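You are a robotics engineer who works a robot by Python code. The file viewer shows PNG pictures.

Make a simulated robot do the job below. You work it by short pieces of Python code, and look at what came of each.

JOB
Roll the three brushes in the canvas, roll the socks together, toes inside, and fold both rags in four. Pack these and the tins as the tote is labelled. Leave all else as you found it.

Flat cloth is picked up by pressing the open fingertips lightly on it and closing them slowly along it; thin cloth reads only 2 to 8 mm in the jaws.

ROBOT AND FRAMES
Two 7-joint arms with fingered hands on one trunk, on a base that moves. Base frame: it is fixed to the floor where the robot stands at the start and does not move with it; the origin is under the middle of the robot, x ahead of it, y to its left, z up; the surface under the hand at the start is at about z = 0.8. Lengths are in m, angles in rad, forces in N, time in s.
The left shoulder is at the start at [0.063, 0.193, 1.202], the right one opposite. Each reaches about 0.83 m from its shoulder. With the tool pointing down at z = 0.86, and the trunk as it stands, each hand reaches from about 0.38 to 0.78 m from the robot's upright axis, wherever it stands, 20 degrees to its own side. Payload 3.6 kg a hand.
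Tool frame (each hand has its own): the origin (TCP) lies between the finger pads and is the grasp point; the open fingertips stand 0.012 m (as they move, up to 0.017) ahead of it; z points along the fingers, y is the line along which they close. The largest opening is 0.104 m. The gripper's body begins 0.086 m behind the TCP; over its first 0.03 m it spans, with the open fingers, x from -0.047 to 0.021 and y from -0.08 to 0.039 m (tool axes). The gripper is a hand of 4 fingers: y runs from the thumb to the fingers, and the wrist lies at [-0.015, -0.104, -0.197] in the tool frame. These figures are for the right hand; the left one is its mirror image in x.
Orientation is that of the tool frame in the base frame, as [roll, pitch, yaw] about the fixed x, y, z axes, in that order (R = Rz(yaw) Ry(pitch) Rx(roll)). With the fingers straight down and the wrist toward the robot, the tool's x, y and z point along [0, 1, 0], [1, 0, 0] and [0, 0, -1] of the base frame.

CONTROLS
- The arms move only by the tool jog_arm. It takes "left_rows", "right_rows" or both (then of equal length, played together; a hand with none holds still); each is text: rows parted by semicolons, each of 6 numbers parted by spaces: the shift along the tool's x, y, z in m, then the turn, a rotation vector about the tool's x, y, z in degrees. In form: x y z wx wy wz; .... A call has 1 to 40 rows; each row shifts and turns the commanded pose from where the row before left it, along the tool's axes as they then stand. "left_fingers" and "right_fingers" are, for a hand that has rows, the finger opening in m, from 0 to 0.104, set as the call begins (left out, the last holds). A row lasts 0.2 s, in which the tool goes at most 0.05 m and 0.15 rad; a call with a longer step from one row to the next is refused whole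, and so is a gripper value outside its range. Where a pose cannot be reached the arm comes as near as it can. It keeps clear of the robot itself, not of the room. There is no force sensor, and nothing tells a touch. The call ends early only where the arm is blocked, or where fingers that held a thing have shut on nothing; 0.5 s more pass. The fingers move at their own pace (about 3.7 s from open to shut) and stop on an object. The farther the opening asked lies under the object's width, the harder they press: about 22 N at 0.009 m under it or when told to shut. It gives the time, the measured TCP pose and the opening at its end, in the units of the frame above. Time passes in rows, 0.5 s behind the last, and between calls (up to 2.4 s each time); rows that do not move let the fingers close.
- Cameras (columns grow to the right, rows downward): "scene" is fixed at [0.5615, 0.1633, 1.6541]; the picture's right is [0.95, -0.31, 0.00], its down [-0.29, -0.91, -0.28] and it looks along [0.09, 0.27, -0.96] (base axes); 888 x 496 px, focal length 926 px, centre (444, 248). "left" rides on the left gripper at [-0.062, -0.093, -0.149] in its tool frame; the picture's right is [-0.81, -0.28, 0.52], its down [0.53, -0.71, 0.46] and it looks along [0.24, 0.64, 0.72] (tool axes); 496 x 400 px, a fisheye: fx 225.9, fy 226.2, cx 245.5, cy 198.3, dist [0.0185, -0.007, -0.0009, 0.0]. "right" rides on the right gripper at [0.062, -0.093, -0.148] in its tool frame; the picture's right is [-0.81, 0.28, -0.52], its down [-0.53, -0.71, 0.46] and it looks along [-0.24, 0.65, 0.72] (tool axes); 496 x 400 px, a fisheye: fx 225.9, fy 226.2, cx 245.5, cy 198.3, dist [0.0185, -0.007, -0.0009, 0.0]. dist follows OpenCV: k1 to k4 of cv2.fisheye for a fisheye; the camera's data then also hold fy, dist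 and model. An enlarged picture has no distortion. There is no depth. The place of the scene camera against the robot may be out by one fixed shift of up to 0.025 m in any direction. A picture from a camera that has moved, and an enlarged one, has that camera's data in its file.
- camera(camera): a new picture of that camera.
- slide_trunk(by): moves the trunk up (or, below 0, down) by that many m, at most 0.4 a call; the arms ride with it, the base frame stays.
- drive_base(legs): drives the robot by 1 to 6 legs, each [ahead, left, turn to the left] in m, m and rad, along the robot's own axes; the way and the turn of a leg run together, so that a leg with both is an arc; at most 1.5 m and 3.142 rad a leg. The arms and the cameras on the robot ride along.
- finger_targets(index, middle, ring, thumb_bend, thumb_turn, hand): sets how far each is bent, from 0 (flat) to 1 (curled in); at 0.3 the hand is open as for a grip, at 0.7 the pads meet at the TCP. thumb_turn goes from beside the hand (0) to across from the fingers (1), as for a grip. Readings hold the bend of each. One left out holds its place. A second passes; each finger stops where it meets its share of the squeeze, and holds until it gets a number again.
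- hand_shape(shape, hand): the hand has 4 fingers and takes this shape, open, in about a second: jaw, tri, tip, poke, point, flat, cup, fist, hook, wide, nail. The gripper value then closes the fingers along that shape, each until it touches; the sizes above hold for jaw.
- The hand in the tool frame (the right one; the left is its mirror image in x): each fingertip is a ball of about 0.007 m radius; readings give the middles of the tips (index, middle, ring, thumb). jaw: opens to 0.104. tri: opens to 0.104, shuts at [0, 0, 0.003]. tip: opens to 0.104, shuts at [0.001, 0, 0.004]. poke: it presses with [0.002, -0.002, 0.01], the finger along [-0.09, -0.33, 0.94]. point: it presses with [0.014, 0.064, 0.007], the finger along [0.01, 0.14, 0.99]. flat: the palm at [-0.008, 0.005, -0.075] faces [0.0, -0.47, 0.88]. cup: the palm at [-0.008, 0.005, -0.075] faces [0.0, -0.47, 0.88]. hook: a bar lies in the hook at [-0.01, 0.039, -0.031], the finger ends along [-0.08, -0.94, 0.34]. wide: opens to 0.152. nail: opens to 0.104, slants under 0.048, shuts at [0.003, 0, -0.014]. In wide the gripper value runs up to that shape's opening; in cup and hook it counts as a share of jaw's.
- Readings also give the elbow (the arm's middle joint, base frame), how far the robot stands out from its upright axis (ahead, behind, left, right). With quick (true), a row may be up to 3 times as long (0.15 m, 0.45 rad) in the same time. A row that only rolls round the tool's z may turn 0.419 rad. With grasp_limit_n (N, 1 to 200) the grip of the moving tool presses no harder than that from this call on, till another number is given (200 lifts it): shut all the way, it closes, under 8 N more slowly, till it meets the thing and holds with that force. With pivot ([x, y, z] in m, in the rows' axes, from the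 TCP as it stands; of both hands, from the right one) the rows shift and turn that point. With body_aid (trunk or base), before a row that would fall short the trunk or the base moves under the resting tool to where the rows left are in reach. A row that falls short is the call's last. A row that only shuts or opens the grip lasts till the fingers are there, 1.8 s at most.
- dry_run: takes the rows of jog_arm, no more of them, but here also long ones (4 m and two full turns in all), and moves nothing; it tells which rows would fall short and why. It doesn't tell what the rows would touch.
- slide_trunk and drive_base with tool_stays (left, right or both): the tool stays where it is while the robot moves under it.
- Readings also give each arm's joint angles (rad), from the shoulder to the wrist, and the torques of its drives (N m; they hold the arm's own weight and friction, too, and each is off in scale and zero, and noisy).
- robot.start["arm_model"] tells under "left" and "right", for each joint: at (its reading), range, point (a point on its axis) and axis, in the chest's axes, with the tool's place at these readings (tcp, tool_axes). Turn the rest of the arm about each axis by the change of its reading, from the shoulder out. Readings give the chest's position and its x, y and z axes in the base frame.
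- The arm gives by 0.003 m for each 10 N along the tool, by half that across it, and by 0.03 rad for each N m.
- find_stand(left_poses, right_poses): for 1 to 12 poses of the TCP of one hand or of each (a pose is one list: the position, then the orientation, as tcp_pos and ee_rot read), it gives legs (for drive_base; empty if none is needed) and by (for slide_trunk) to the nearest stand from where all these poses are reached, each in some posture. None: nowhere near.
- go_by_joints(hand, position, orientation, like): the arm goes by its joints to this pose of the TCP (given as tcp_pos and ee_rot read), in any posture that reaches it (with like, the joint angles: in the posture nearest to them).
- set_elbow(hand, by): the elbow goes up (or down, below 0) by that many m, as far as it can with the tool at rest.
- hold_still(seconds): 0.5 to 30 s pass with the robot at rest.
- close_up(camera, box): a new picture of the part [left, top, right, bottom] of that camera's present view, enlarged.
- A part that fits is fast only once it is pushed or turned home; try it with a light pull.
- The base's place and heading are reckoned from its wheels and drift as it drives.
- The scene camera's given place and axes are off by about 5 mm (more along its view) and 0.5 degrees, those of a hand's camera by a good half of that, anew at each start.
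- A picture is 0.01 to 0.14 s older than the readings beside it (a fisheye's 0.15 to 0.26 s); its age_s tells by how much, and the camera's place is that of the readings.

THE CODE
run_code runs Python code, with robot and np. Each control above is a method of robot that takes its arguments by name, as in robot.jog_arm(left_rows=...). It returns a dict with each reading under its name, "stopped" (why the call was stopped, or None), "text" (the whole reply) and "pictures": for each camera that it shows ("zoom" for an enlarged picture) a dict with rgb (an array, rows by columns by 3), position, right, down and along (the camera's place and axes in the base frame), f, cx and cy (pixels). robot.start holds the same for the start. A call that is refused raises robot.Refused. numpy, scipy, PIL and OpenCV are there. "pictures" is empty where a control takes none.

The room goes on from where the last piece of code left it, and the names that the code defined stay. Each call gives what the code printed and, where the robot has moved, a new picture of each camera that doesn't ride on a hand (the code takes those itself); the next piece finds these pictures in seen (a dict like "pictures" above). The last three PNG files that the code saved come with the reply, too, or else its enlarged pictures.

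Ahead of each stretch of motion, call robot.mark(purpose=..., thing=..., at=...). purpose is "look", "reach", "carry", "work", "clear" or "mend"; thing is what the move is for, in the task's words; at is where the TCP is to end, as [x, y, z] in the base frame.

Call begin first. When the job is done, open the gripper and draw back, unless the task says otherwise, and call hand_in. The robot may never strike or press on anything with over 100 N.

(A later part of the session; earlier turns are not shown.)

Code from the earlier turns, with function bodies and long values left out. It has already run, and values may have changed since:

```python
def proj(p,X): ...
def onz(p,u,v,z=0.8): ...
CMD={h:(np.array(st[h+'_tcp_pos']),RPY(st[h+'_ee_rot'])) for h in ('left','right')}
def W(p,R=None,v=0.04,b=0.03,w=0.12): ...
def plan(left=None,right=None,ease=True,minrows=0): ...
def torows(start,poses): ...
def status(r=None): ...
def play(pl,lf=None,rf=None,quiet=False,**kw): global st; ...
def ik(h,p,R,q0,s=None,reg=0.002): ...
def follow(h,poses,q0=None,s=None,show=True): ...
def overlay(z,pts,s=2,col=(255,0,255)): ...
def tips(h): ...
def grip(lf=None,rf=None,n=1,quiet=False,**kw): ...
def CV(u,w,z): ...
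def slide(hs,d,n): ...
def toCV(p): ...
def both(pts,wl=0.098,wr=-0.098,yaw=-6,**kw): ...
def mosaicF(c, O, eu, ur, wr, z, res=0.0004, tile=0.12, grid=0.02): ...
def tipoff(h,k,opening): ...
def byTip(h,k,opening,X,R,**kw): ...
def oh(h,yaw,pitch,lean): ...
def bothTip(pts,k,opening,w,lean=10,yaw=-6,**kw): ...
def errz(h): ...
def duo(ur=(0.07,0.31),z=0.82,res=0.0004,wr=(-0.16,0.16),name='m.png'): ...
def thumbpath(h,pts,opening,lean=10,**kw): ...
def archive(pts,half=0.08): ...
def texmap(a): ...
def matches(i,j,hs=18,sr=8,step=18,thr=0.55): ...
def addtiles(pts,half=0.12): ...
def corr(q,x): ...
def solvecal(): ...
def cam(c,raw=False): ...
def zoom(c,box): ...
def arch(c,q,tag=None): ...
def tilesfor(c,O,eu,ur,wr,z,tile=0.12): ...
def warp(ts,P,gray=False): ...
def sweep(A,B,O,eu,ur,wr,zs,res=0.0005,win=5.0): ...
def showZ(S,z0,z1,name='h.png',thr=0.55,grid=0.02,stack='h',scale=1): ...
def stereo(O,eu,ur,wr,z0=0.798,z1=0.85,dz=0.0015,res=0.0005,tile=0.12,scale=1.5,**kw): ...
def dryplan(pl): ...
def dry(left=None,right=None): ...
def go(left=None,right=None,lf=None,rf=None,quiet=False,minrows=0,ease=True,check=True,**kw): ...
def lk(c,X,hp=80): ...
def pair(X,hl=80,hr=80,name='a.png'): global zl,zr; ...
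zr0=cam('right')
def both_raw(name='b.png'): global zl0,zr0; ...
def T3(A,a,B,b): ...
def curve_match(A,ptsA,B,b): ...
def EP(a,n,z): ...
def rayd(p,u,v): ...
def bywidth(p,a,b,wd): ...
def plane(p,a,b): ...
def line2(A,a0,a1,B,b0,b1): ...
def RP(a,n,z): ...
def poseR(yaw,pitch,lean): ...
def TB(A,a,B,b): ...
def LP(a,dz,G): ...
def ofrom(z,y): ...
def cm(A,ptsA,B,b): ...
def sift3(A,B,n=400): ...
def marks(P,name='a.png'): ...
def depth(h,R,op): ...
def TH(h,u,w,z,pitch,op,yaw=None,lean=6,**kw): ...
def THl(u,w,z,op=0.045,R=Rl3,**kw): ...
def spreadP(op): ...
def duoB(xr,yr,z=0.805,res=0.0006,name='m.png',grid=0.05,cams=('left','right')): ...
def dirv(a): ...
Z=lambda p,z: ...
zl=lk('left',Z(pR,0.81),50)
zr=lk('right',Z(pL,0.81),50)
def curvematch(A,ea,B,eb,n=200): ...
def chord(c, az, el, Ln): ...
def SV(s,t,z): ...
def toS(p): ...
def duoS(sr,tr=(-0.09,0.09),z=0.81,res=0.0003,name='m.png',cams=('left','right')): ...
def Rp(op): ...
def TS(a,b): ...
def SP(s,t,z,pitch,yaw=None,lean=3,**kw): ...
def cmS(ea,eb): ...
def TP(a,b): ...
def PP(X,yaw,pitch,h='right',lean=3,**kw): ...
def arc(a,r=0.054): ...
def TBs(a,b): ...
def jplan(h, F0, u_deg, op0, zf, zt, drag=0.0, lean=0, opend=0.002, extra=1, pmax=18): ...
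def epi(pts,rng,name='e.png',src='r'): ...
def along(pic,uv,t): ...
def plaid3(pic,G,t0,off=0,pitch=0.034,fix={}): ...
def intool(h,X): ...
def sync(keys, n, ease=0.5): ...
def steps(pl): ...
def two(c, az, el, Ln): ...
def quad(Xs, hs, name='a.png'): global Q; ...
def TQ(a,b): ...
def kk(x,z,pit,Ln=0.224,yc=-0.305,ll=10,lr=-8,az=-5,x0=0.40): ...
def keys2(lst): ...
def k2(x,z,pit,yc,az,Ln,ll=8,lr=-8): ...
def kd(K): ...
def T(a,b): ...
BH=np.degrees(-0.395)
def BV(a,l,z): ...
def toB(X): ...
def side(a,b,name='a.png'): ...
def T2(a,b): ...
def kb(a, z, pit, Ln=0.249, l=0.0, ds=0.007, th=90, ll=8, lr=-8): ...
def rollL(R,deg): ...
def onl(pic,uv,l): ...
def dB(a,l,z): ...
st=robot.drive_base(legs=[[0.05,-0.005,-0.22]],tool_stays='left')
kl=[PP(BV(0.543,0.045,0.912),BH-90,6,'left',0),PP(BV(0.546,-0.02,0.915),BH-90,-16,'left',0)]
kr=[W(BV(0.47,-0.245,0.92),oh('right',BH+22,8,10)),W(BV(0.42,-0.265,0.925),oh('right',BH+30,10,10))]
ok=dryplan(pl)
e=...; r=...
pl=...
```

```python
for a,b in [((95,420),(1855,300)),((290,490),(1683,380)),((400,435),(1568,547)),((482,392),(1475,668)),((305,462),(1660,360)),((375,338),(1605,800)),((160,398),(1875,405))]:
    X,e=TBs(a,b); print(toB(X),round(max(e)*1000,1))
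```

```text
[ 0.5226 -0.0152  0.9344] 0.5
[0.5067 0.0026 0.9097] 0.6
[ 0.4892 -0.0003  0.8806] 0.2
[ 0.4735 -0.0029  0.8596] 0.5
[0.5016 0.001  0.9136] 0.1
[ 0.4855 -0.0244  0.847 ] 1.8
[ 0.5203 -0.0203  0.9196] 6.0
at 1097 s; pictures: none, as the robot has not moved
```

```python
yw,pt,ln=64,4,-44
X=BV(0.486,-0.006,0.869); R=oh('right',BH+yw,pt,ln)
ws=[W(BV(0.42,-0.12,0.915),oh('right',BH+50,10,-15)),PP(X-0.04*R[:,2],BH+yw,pt,'right',ln,v=0.025)]
pl=plan(None,ws+[PP(X,BH+yw,pt,'right',ln)],True,0); ok=dryplan(pl); print(ok)
if ok:
    robot.mark(purpose='reach',thing='blue rag, near corner',at=list(map(float,ws[-1]['p'])))
    try: go(right=ws,rf=0.026)
    except Exception as e: print(e)
    pair(BV(0.485,0.0,0.87),60,55)
    print(np.round([toB(t) for t in tips('right')],3))
    for c,pic in (('l',zl),('r',zr)): print(c,[np.round(proj(pic,Y)*2) for Y in (X,BV(0.4892,-0.0003,0.8806),BV(0.4735,-0.0029,0.8596))])
```

```text
True
left: p=[ 0.4287 -0.7038  0.9186] err=[0.2 0.2 0.2]mm 0.3deg open=0.0 q=[ 1.63  0.68 -1.25  1.71 -1.71  1.34  2.76]
right: p=[ 0.3576 -0.6466  0.9005] err=[ 0.3 -0.8  0.3]mm 0.0deg open=0.0256 q=[ 1.29  0.31 -1.56  2.21 -0.04 -1.38  0.22]
t 1100.0 stopped None chest [0.0095, -0.5292, 1.2101] base [-0.027, -0.5024, -0.614]
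right pic starts at col 992 (992, 992, 3) (992, 992, 3)
[[ 0.467  0.024  0.895]
 [ 0.477  0.017  0.907]
 [ 0.485  0.014  0.922]
 [ 0.452 -0.016  0.897]]
l [array([388., 419.]), array([382., 457.]), array([485., 402.])]
r [array([509., 512.]), array([614., 473.]), array([395., 468.])]
at 1100 s; pictures: scene, a.png
```

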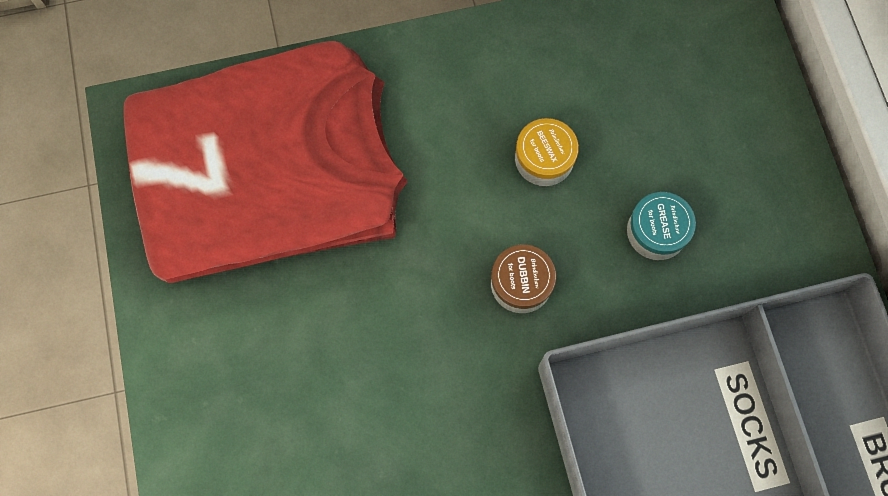

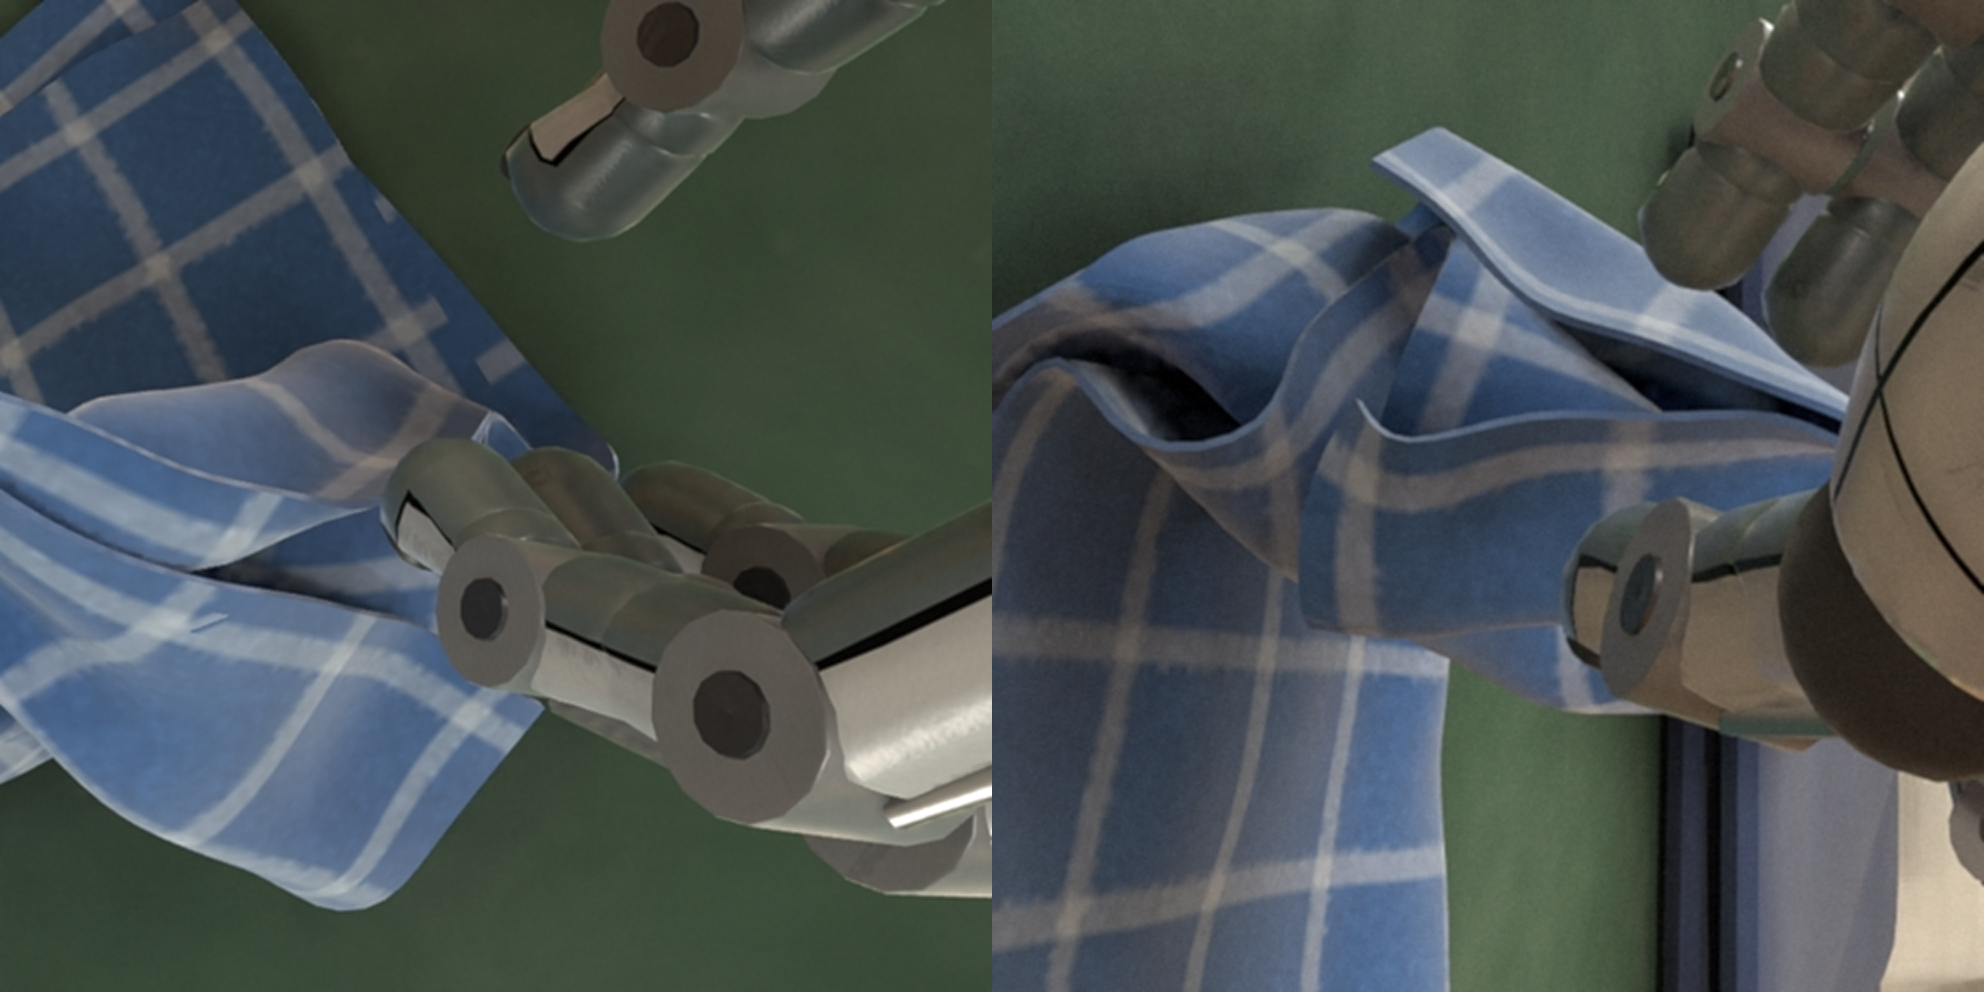

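```python
yw,pt,ln=73,4,-44
X=BV(0.492,0.004,0.872); R=oh('right',BH+yw,pt,ln)
ws=[PP(X-0.033*R[:,2]+dB(0,0.002,0),BH+yw,pt,'right',ln,v=0.003),PP(X,BH+yw,pt,'right',ln,v=0.01)]
robot.mark(purpose='reach',thing='blue rag, near corners',at=list(map(float,ws[-1]['p'])))
try: go(right=ws,rf=0.056,minrows=9)
except Exception as e: print(e)
pair(BV(0.492,0.004,0.87),60,55)
print(np.round([toB(t) for t in tips('right')],3))
```

```text
left: p=[ 0.4287 -0.7038  0.9186] err=[0.2 0.2 0.2]mm 0.3deg open=0.0 q=[ 1.63  0.68 -1.25  1.71 -1.71  1.34  2.75]
right: p=[ 0.3863 -0.6598  0.8749] err=[ 0.  -1.1  0.4]mm 0.2deg open=0.0538 q=[ 1.35  0.39 -1.58  2.08  0.04 -1.06  0.14]
t 1102.1 stopped None chest [0.0094, -0.5291, 1.2106] base [-0.027, -0.5024, -0.614]
right pic starts at col 992 (992, 992, 3) (992, 992, 3)
[[ 0.499  0.038  0.871]
 [ 0.509  0.034  0.882]
 [ 0.519  0.03   0.898]
 [ 0.481 -0.031  0.87 ]]
at 1102 s; pictures: scene, a.png
```

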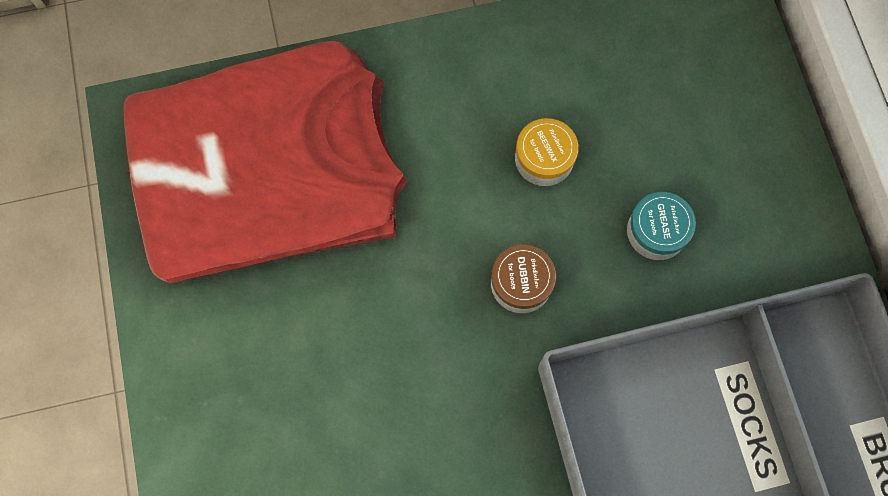

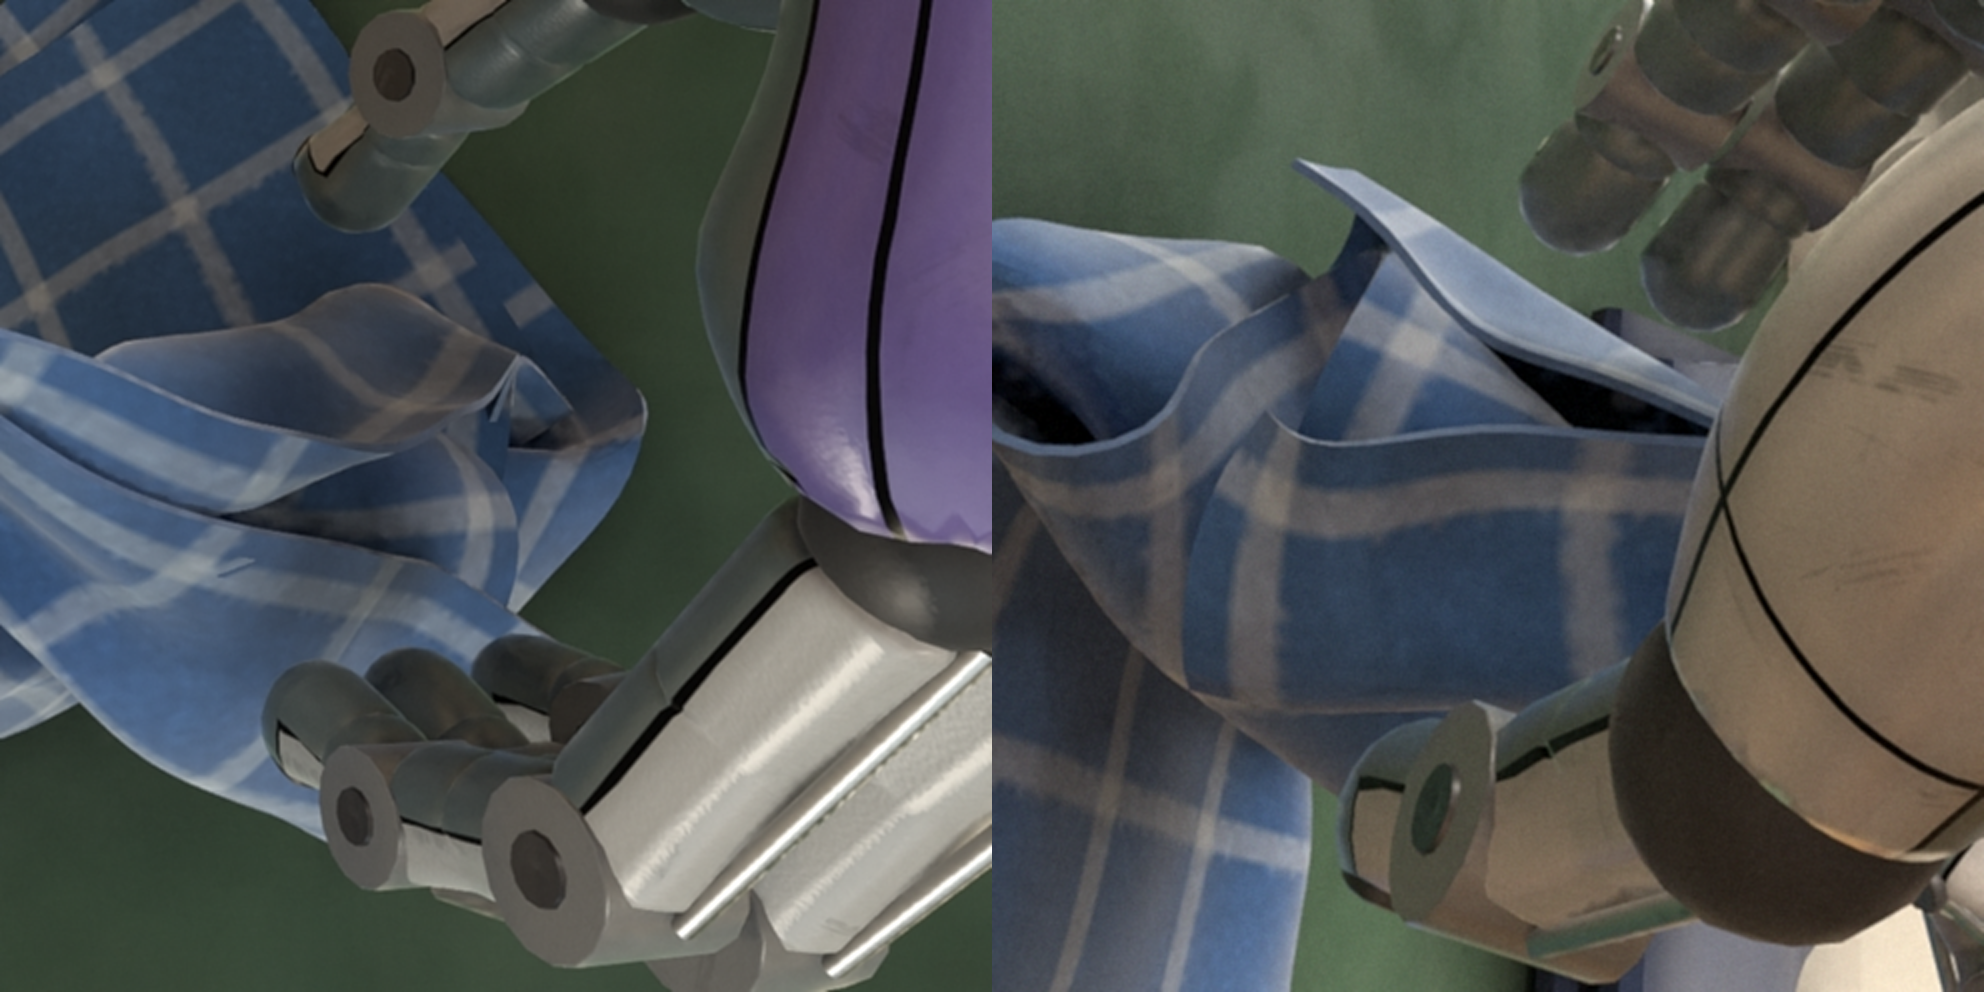

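```python
pl=[]
for i in range(1,12):
    f=np.clip((i-3)/6,0,1)
    w=PP(BV(0.492+0.012*f,0.004+0.003*f,0.872-0.001*f),BH+yw+5*f,pt,'right',ln); pl.append((w['p'],w['R']))
robot.mark(purpose='work',thing='blue rag, near corners',at=list(map(float,pl[-1][0])))
if dryplan({'right':pl}): play({'right':pl},rf=0.0,grasp_limit_n=15)
pair(BV(0.50,0.004,0.87),60,55)
```

```text
left: p=[ 0.4288 -0.7037  0.9186] err=[0.3 0.3 0.2]mm 0.3deg open=0.0 q=[ 1.63  0.68 -1.25  1.71 -1.71  1.34  2.75]
right: p=[ 0.3985 -0.6618  0.8741] err=[ 0.1 -1.1  0.6]mm 0.4deg open=0.0 q=[ 1.4   0.4  -1.59  2.04  0.12 -0.93  0.09]
t 1106.9 stopped None chest [0.0094, -0.529, 1.2106] base [-0.027, -0.5024, -0.614]
right pic starts at col 992 (992, 992, 3) (992, 992, 3)
at 1108 s; pictures: scene, a.png
```

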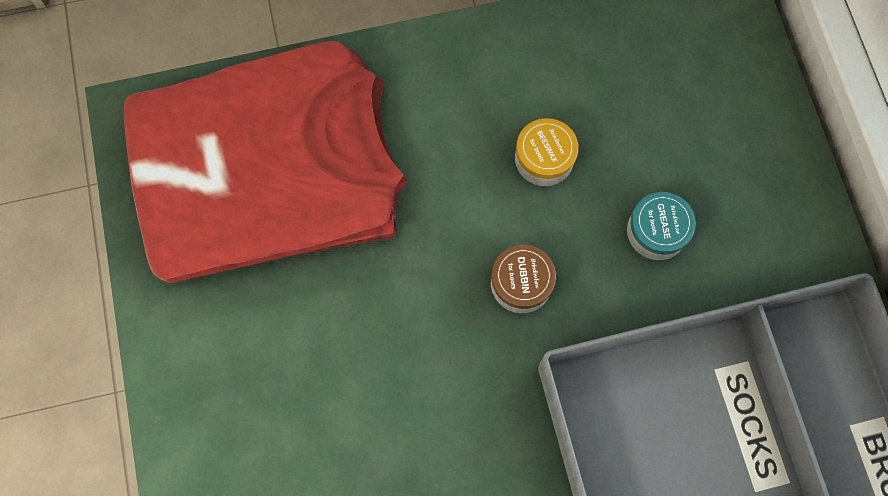

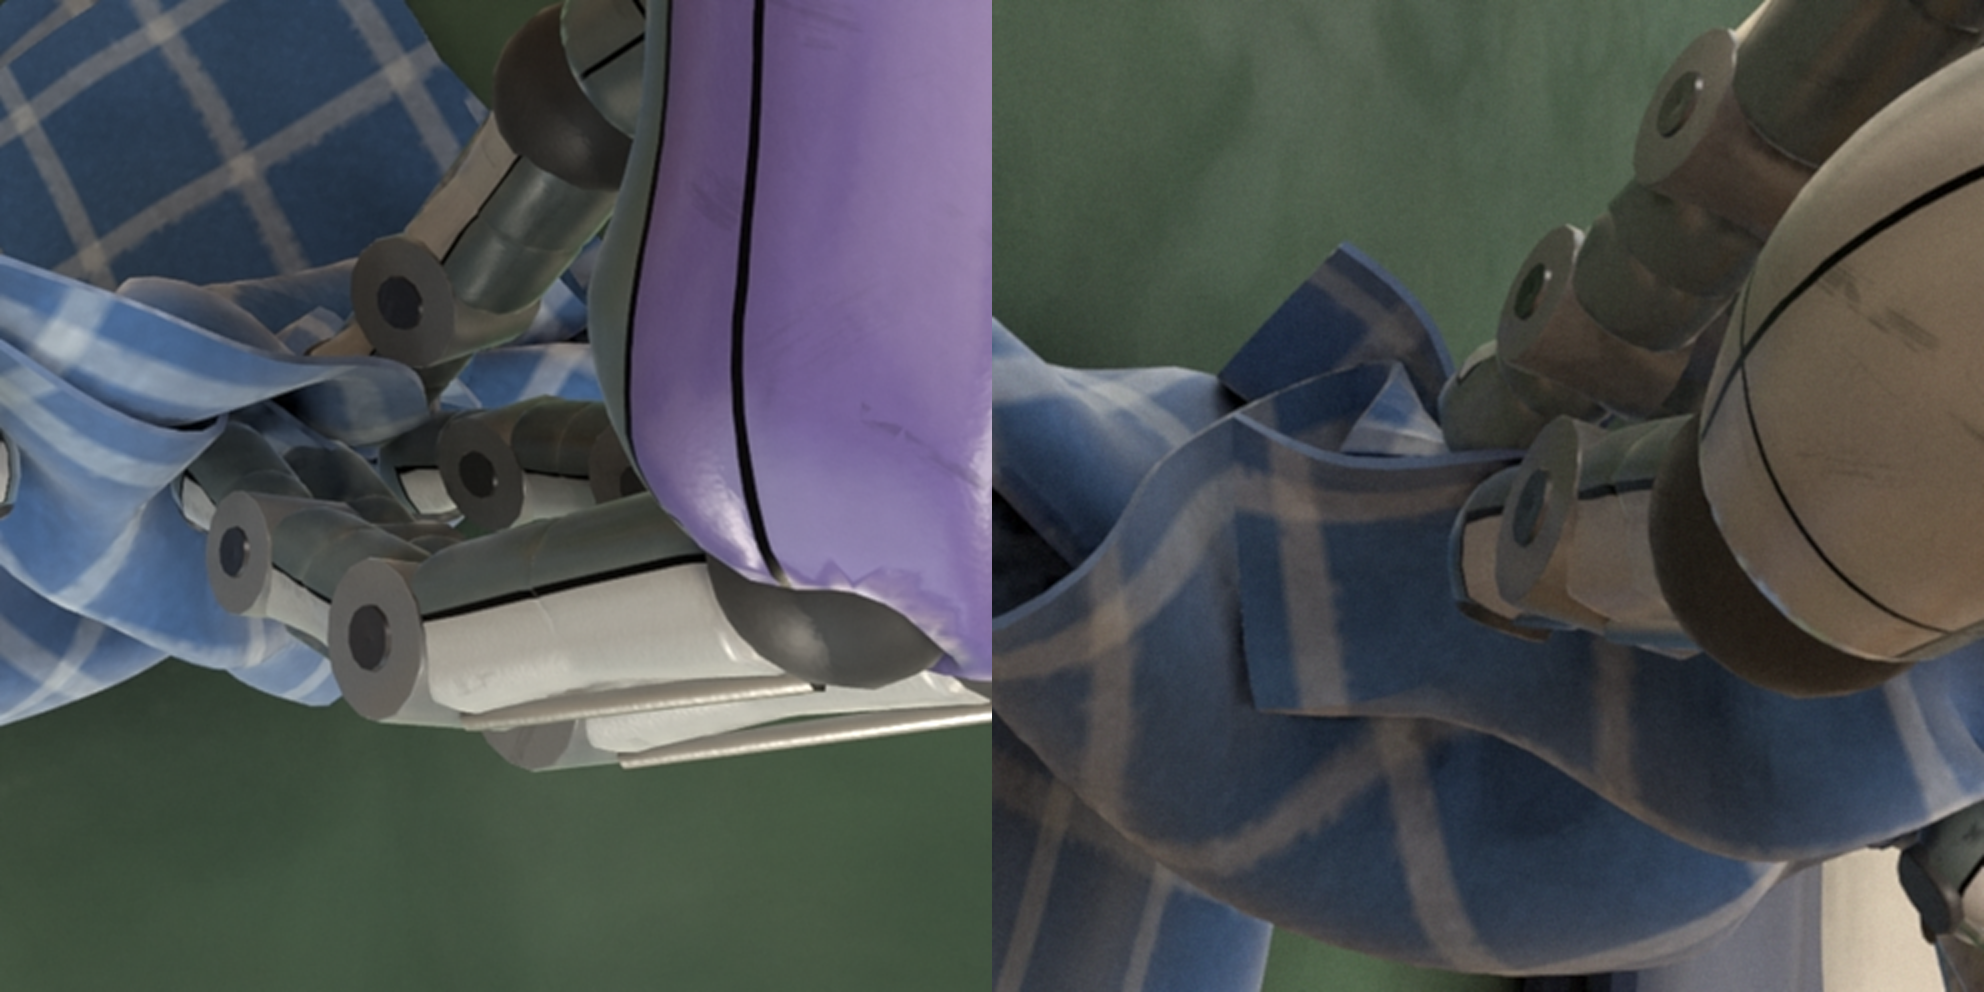

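```python
kl=[PP(BV(0.551,-0.027,0.910),BH-89,-20,'left',0),PP(BV(0.559,-0.044,0.892),BH-87,-28,'left',0)]
kr=[PP(BV(0.491,-0.022,0.897),BH+78,12,'right',-48),PP(BV(0.493,-0.058,0.897),BH+74,22,'right',-46)]
pl=sync({'left':kl,'right':kr},10,ease=0.4); steps(pl); ok=dryplan(pl); print(ok)
if ok:
    robot.mark(purpose='work',thing='blue rag, second fold',at=list(map(float,kl[-1]['p'])))
    try: play(pl)
    except Exception as e: print(e)
    pair(BV(0.51,-0.04,0.86),100,90)
```

```text
left max step 0.006 max rot 0.035
right max step 0.0095 max rot 0.046
dist [0.067 0.064 0.063 0.063 0.065 0.066 0.067 0.068 0.069 0.07 ]
True
left: p=[ 0.4297 -0.7329  0.8957] err=[-1.4 -1.1  0.6]mm 0.4deg open=0.0 q=[ 1.69  0.46 -1.36  1.5  -1.81  1.46  2.84]
right: p=[ 0.363  -0.7174  0.899 ] err=[ 0.2 -0.5 -0.3]mm 0.2deg open=0.0 q=[ 1.17  0.71 -1.42  2.18 -0.2  -0.62  0.33]
t 1110.3 stopped None chest [0.0095, -0.5293, 1.2101] base [-0.027, -0.5024, -0.614]
right pic starts at col 992 (992, 992, 3) (992, 992, 3)
at 1111 s; pictures: scene, a.png
```

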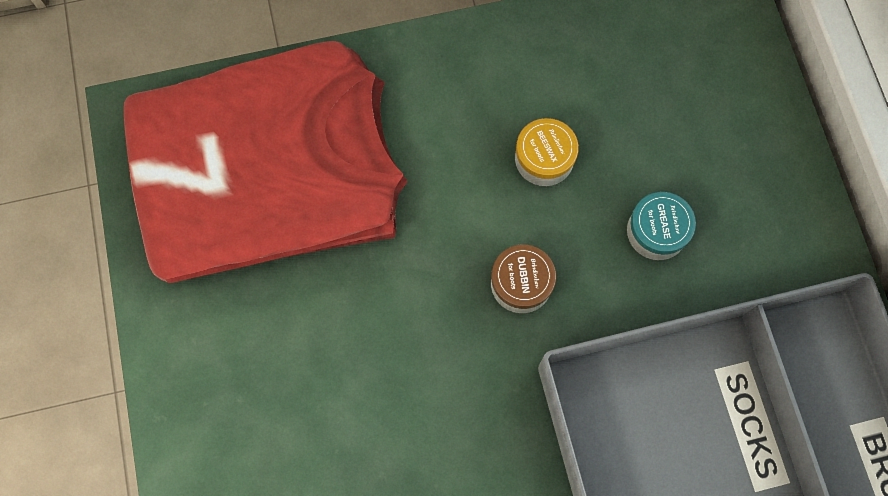

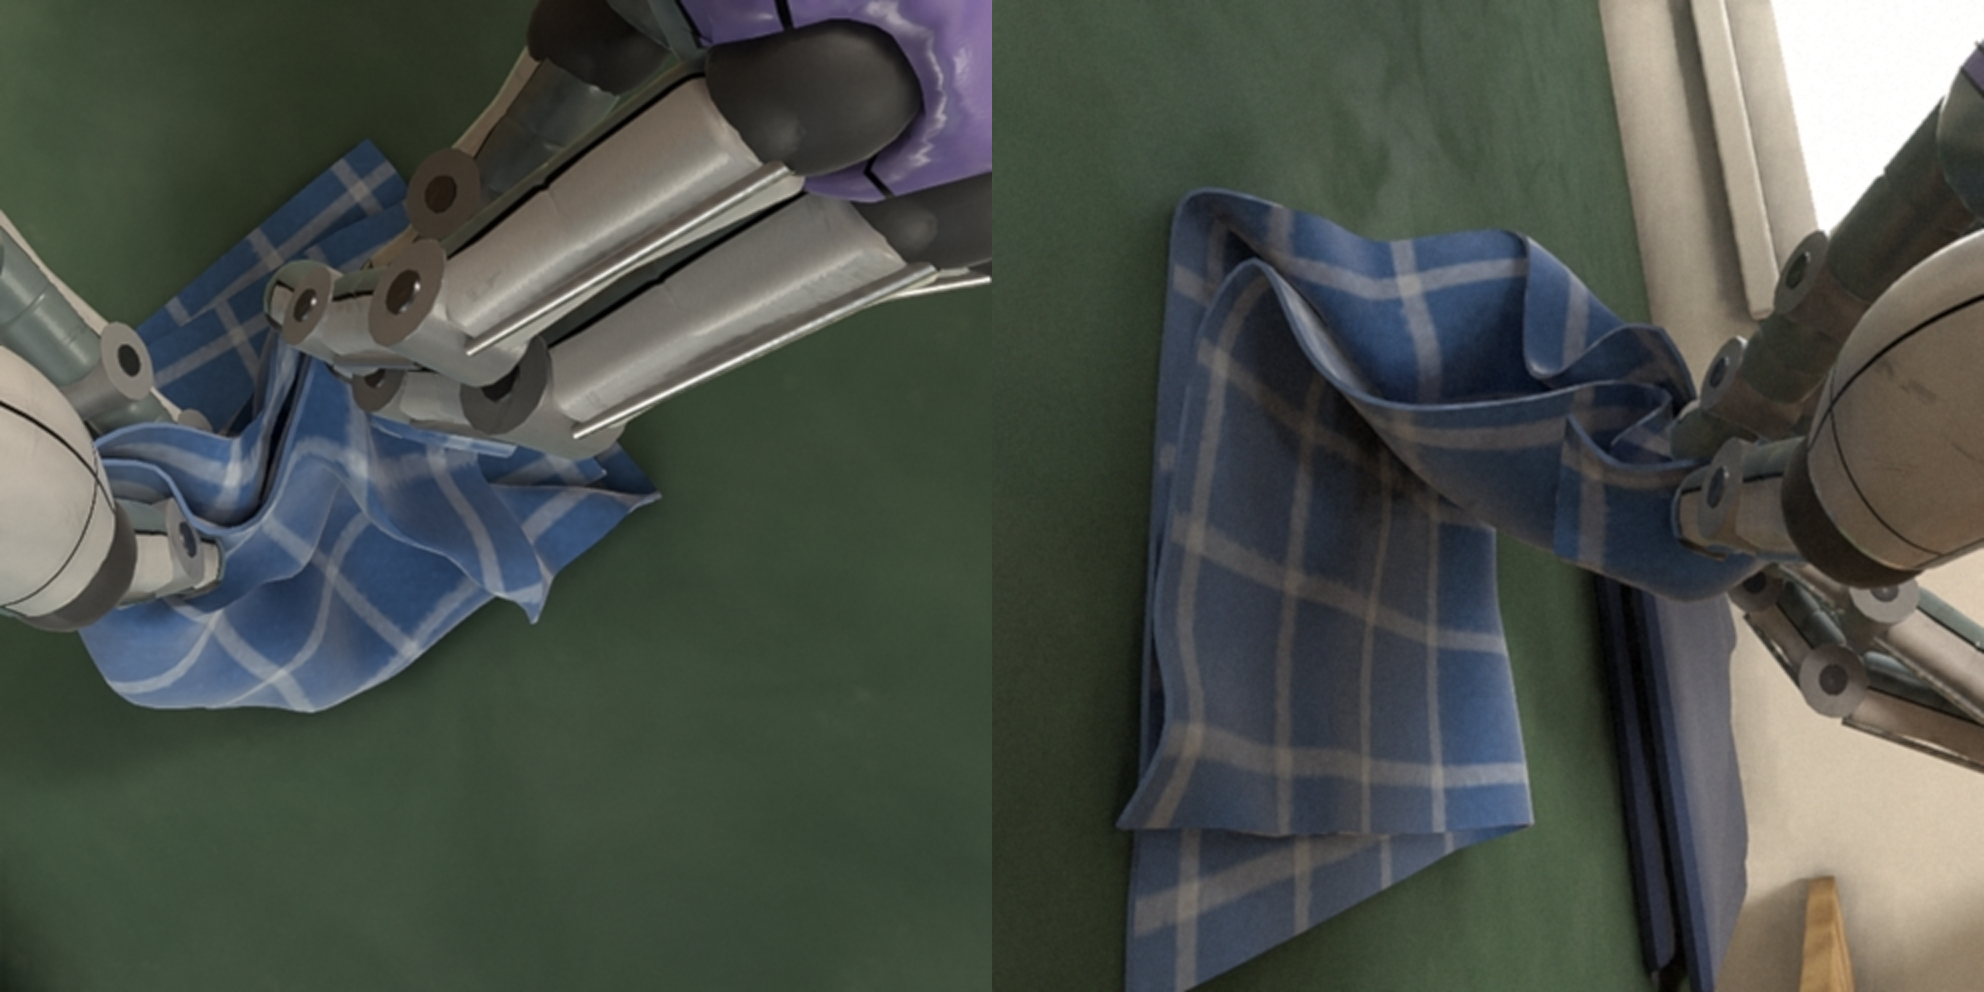

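```python
print(toB(onz(zr,(1118-992)/2,826/2,0.804)),toB(onz(zr,(1533-992)/2,823/2,0.808)),toB(onz(zl,367/2,140/2,0.802)),toB(onz(zl,660/2,497/2,0.818)))
kl=[PP(BV(0.566,-0.058,0.864),BH-86,-36,'left',0),PP(BV(0.573,-0.080,0.835),BH-85,-43,'left',0)]
kr=[PP(BV(0.494,-0.076,0.863),BH+68,28,'right',-37),PP(BV(0.497,-0.099,0.829),BH+62,33,'right',-27)]
pl=sync({'left':kl,'right':kr},11,ease=0.4); steps(pl); ok=dryplan(pl); print(ok)
p,R=pl['right'][-1]; print('cam',(p+R@[0.062,-0.093,-0.148]).round(3),'wrist',(p+R@[-0.015,-0.104,-0.197]).round(3))
if ok:
    robot.mark(purpose='work',thing='blue rag, second fold',at=list(map(float,kl[-1]['p'])))
    try: play(pl)
    except Exception as e: print(e)
    pair(BV(0.51,-0.06,0.825),100,90)
```

```text
[ 0.4669 -0.1051  0.804 ] [ 0.6453 -0.1041  0.808 ] [ 0.4761 -0.1306  0.802 ] [0.4608 0.0003 0.818 ]
left max step 0.0078 max rot 0.031
right max step 0.0088 max rot 0.04
dist [0.071 0.072 0.073 0.074 0.076 0.077 0.078 0.079 0.08  0.08  0.081]
True
cam [ 0.169 -0.748  0.868] wrist [ 0.158 -0.816  0.928]
left: p=[ 0.4274 -0.772   0.8377] err=[-2.6 -0.9  0.1]mm 0.4deg open=0.0 q=[ 1.68  0.11 -1.5   1.   -1.9   1.52  2.78]
right: p=[ 0.3526 -0.7575  0.8329] err=[ 1.7 -0.5  1.3]mm 0.4deg open=0.0 q=[ 0.93  0.77 -1.21  1.94 -0.22 -0.21  0.58]
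t 1116.2 stopped None chest [0.0095, -0.5291, 1.2101] base [-0.027, -0.5024, -0.614]
right pic starts at col 992 (992, 992, 3) (992, 992, 3)
at 1117 s; pictures: scene, a.png
```

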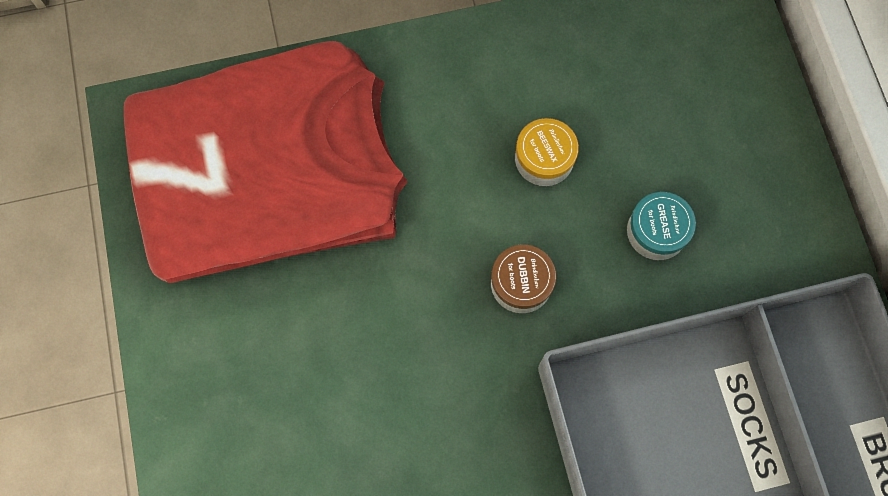

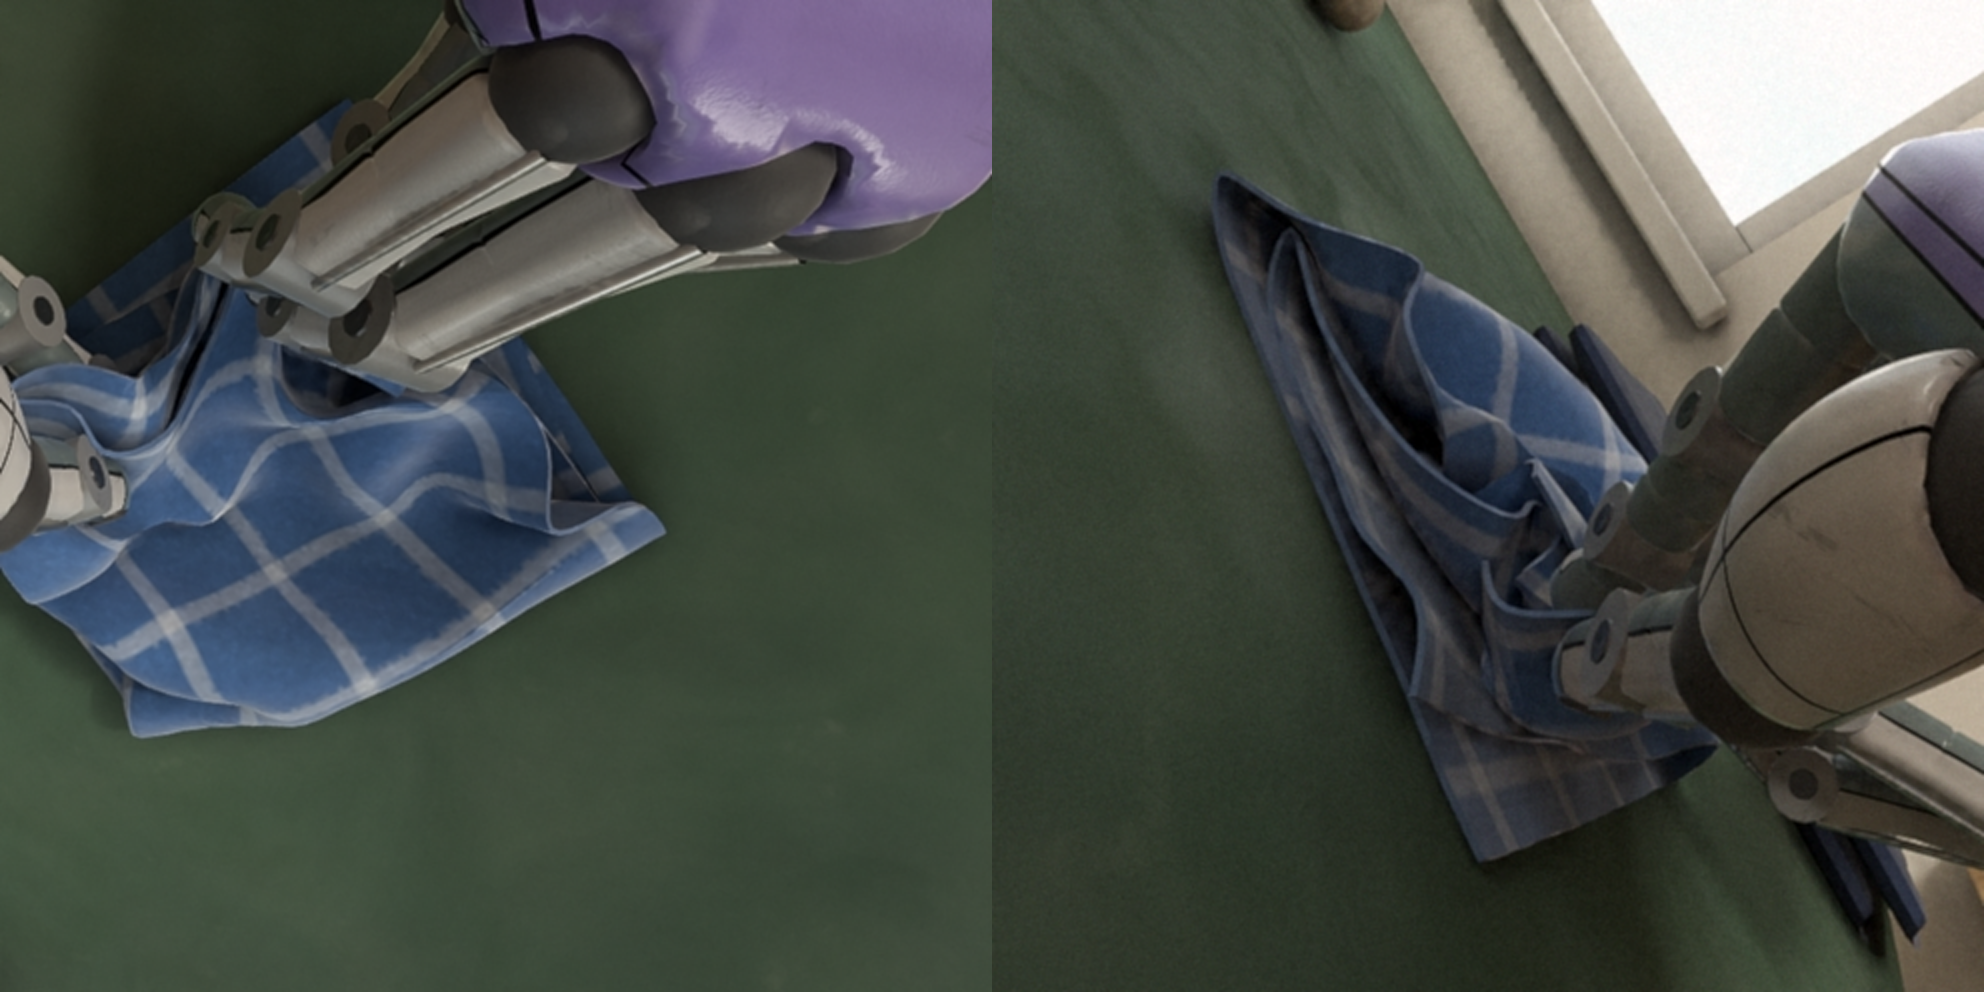

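```python
p,R=CMD['left']
robot.mark(purpose='clear',thing='blue rag',at=list(map(float,p-0.04*R[:,2])))
try: play({'left':[(p+np.array([0,0,0.0012*i])+dB(-0.0006*i,0,0),R) for i in range(1,5)]},lf=0.018,quiet=True)
except Exception as e: print(e)
wl=[W(p+dB(-0.002,-0.034,0.02),oh('left',BH-85,-38,0),v=0.012),W(BV(0.59,-0.10,0.915),oh('left',BH-85,-18,0)),W(BV(0.60,0.02,0.93),oh('left',BH-85,5,0))]
go(left=wl,lf=0.02,quiet=True)
wr=[PP(BV(0.495,-0.110,0.826),BH+92,32,'right',-22,v=0.005)]
robot.mark(purpose='work',thing='blue rag, near corners',at=list(map(float,wr[-1]['p'])))
try: go(right=wr)
except Exception as e: print(e)
pair(BV(0.53,-0.05,0.815),75,90)
```

```text
left: p=[ 0.4939 -0.6866  0.9307] err=[-0.2  0.3  0.7]mm 0.2deg open=0.0195 q=[ 1.45  0.87 -1.03  1.6  -1.45  1.1   2.4 ]
right: p=[ 0.3453 -0.7683  0.8295] err=[-0.  -0.6  0.7]mm 0.2deg open=0.0 q=[ 1.54  0.75 -1.78  1.56 -0.13  0.55  0.75]
t 1122.5 stopped None chest [0.0094, -0.5291, 1.2105] base [-0.027, -0.5024, -0.614]
right pic starts at col 992 (992, 992, 3) (992, 992, 3)
at 1123 s; pictures: scene, a.png
```

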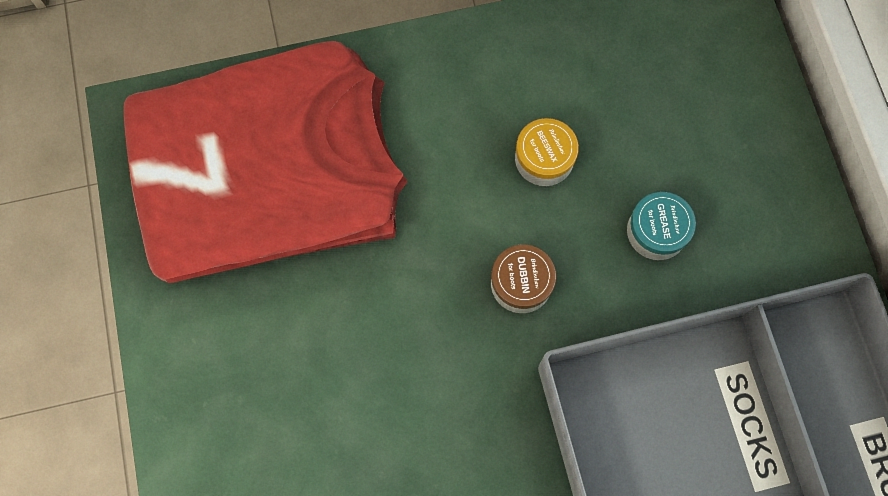

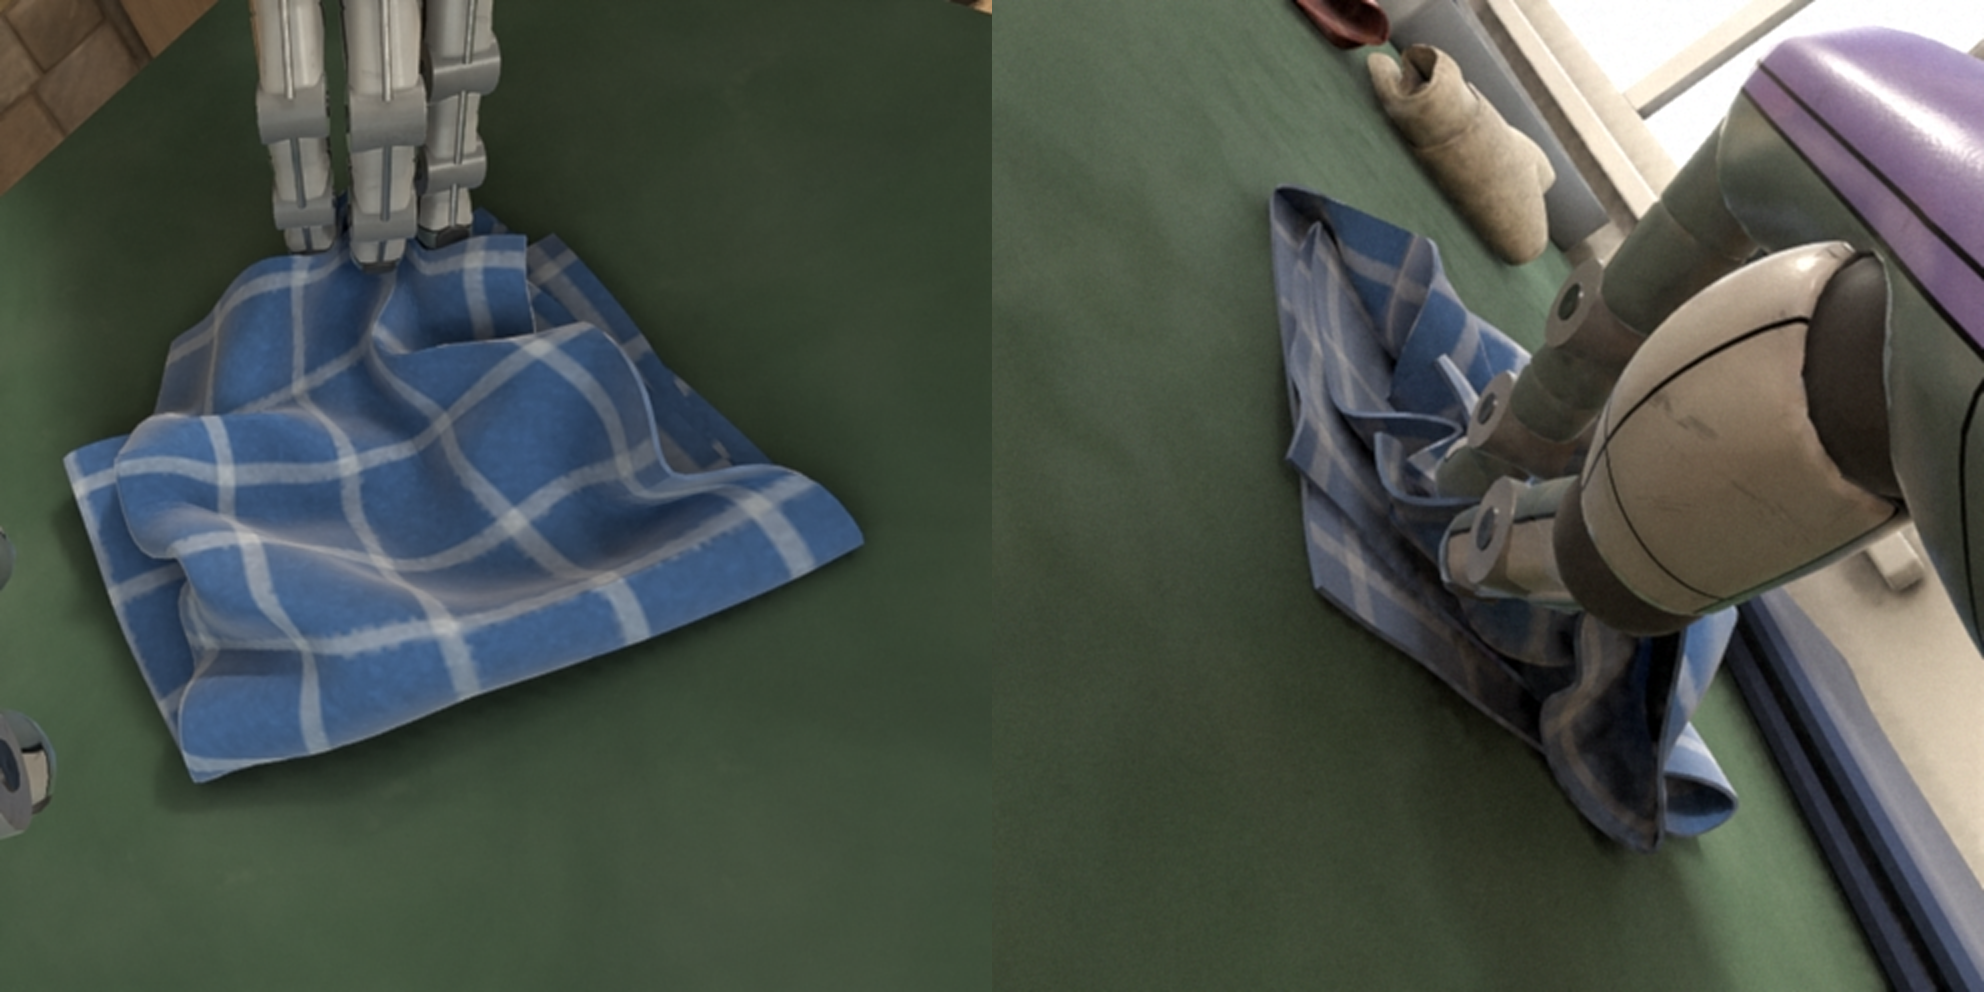

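```python
print('near apex',[ (toB(r[0]),r[1]) for r in [TBs((863,543),(1275,190))]])
print('L4 pleat',[ (toB(r[0]),r[1]) for r in [TBs((680,472),(1433,243))]])
print('L2 corner',[ (toB(r[0]),r[1]) for r in [TBs((553,234),(1288,458))]])
G={(0,3):(762,503),(1,3):(608,580),(2,3):(447,628),(3,3):(308,648),(1,2):(515,522),(2,2):(378,560),(3,2):(247,537),(0,2):(628,460),(1,1):(443,422),(2,1):(347,462),(3,1):(225,470),(0,1):(540,347)}
r,e=plaid3(zl,G,0.30,pitch=0.0345); print(e,{k:toB(v[0]).round(3).tolist() for k,v in r.items()})
for uv in [(197,782),(320,752),(467,694),(638,642),(805,572)]: print(uv,[toB(onz(zl,uv[0]/2,uv[1]/2,z)).tolist() for z in (0.812,0.82)])
print(toB(zl['position']))
```

```text
near apex [(array([0.459 , 0.0021, 0.8053]), array([0.0002, 0.0002]))]
L4 pleat [(array([ 0.4857, -0.0154,  0.8319]), array([0.003, 0.003]))]
L2 corner [(array([ 0.4666, -0.1072,  0.8057]), array([0.0005, 0.0005]))]
0.002829258209048321 {(0, 3): [0.465, -0.022, 0.789], (1, 3): [0.502, -0.018, 0.794], (2, 3): [0.538, -0.02, 0.798], (3, 3): [0.569, -0.026, 0.806], (1, 2): [0.512, -0.048, 0.781], (2, 2): [0.546, -0.052, 0.786], (3, 2): [0.573, -0.063, 0.806], (0, 2): [0.481, -0.053, 0.778], (1, 1): [0.514, -0.078, 0.793], (2, 1): [0.54, -0.063, 0.816], (3, 1): [0.566, -0.061, 0.839], (0, 1): [0.486, -0.075, 0.808]}
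(197, 782) [[0.6047, -0.0026, 0.812], [0.6024, 0.0011, 0.82]]
(320, 752) [[0.5749, 0.0021, 0.812], [0.5734, 0.0057, 0.82]]
(467, 694) [[0.5404, 0.0027, 0.812], [0.54, 0.0062, 0.82]]
(638, 642) [[0.5054, 0.0063, 0.812], [0.5061, 0.0098, 0.82]]
(805, 572) [[0.4723, 0.006, 0.812], [0.474, 0.0094, 0.82]]
[0.5279 0.1183 1.0715]
at 1123 s; pictures: none, as the robot has not moved
```

```python
p,R=CMD['right']; print('wrist',(p+R@[-0.015,-0.104,-0.197]).round(3),st['right_elbow'])
robot.mark(purpose='clear',thing='blue rag',at=list(map(float,BV(0.42,-0.20,0.92))))
try: play({'right':[(p+[0,0,0.0008*i],R) for i in range(1,5)]},rf=0.017,quiet=True)
except Exception as e: print(e)
wr=[W(p+dB(-0.016,-0.026,0.009),oh('right',BH+84,30,-22),v=0.01),W(BV(0.45,-0.165,0.875),oh('right',BH+60,20,-8)),W(BV(0.44,-0.20,0.91),oh('right',BH+35,8,8))]
wl=[W(BV(0.55,0.005,0.90),oh('left',BH-89,5,0),v=0.01)]
go(right=wr,left=wl,rf=0.03,lf=0.036)
pair(BV(0.53,-0.05,0.815),90,55)
```

```text
wrist [ 0.223 -0.922  0.933] [-0.018, -0.979, 1.084]
left: p=[ 0.4419 -0.6815  0.8998] err=[-0.3  0.  -0.2]mm 0.3deg open=0.0361 q=[ 1.36  0.9  -1.06  1.76 -1.51  1.02  2.44]
right: p=[ 0.2613 -0.8294  0.9102] err=[-0.5 -1.   0.2]mm 0.2deg open=0.0313 q=[ 2.44  0.9  -2.55  2.19  0.47 -0.21  1.3 ]
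t 1127.8 stopped None chest [0.0095, -0.529, 1.2105] base [-0.027, -0.5024, -0.614]
right pic starts at col 992 (992, 992, 3) (992, 992, 3)
at 1128 s; pictures: scene, a.png
```

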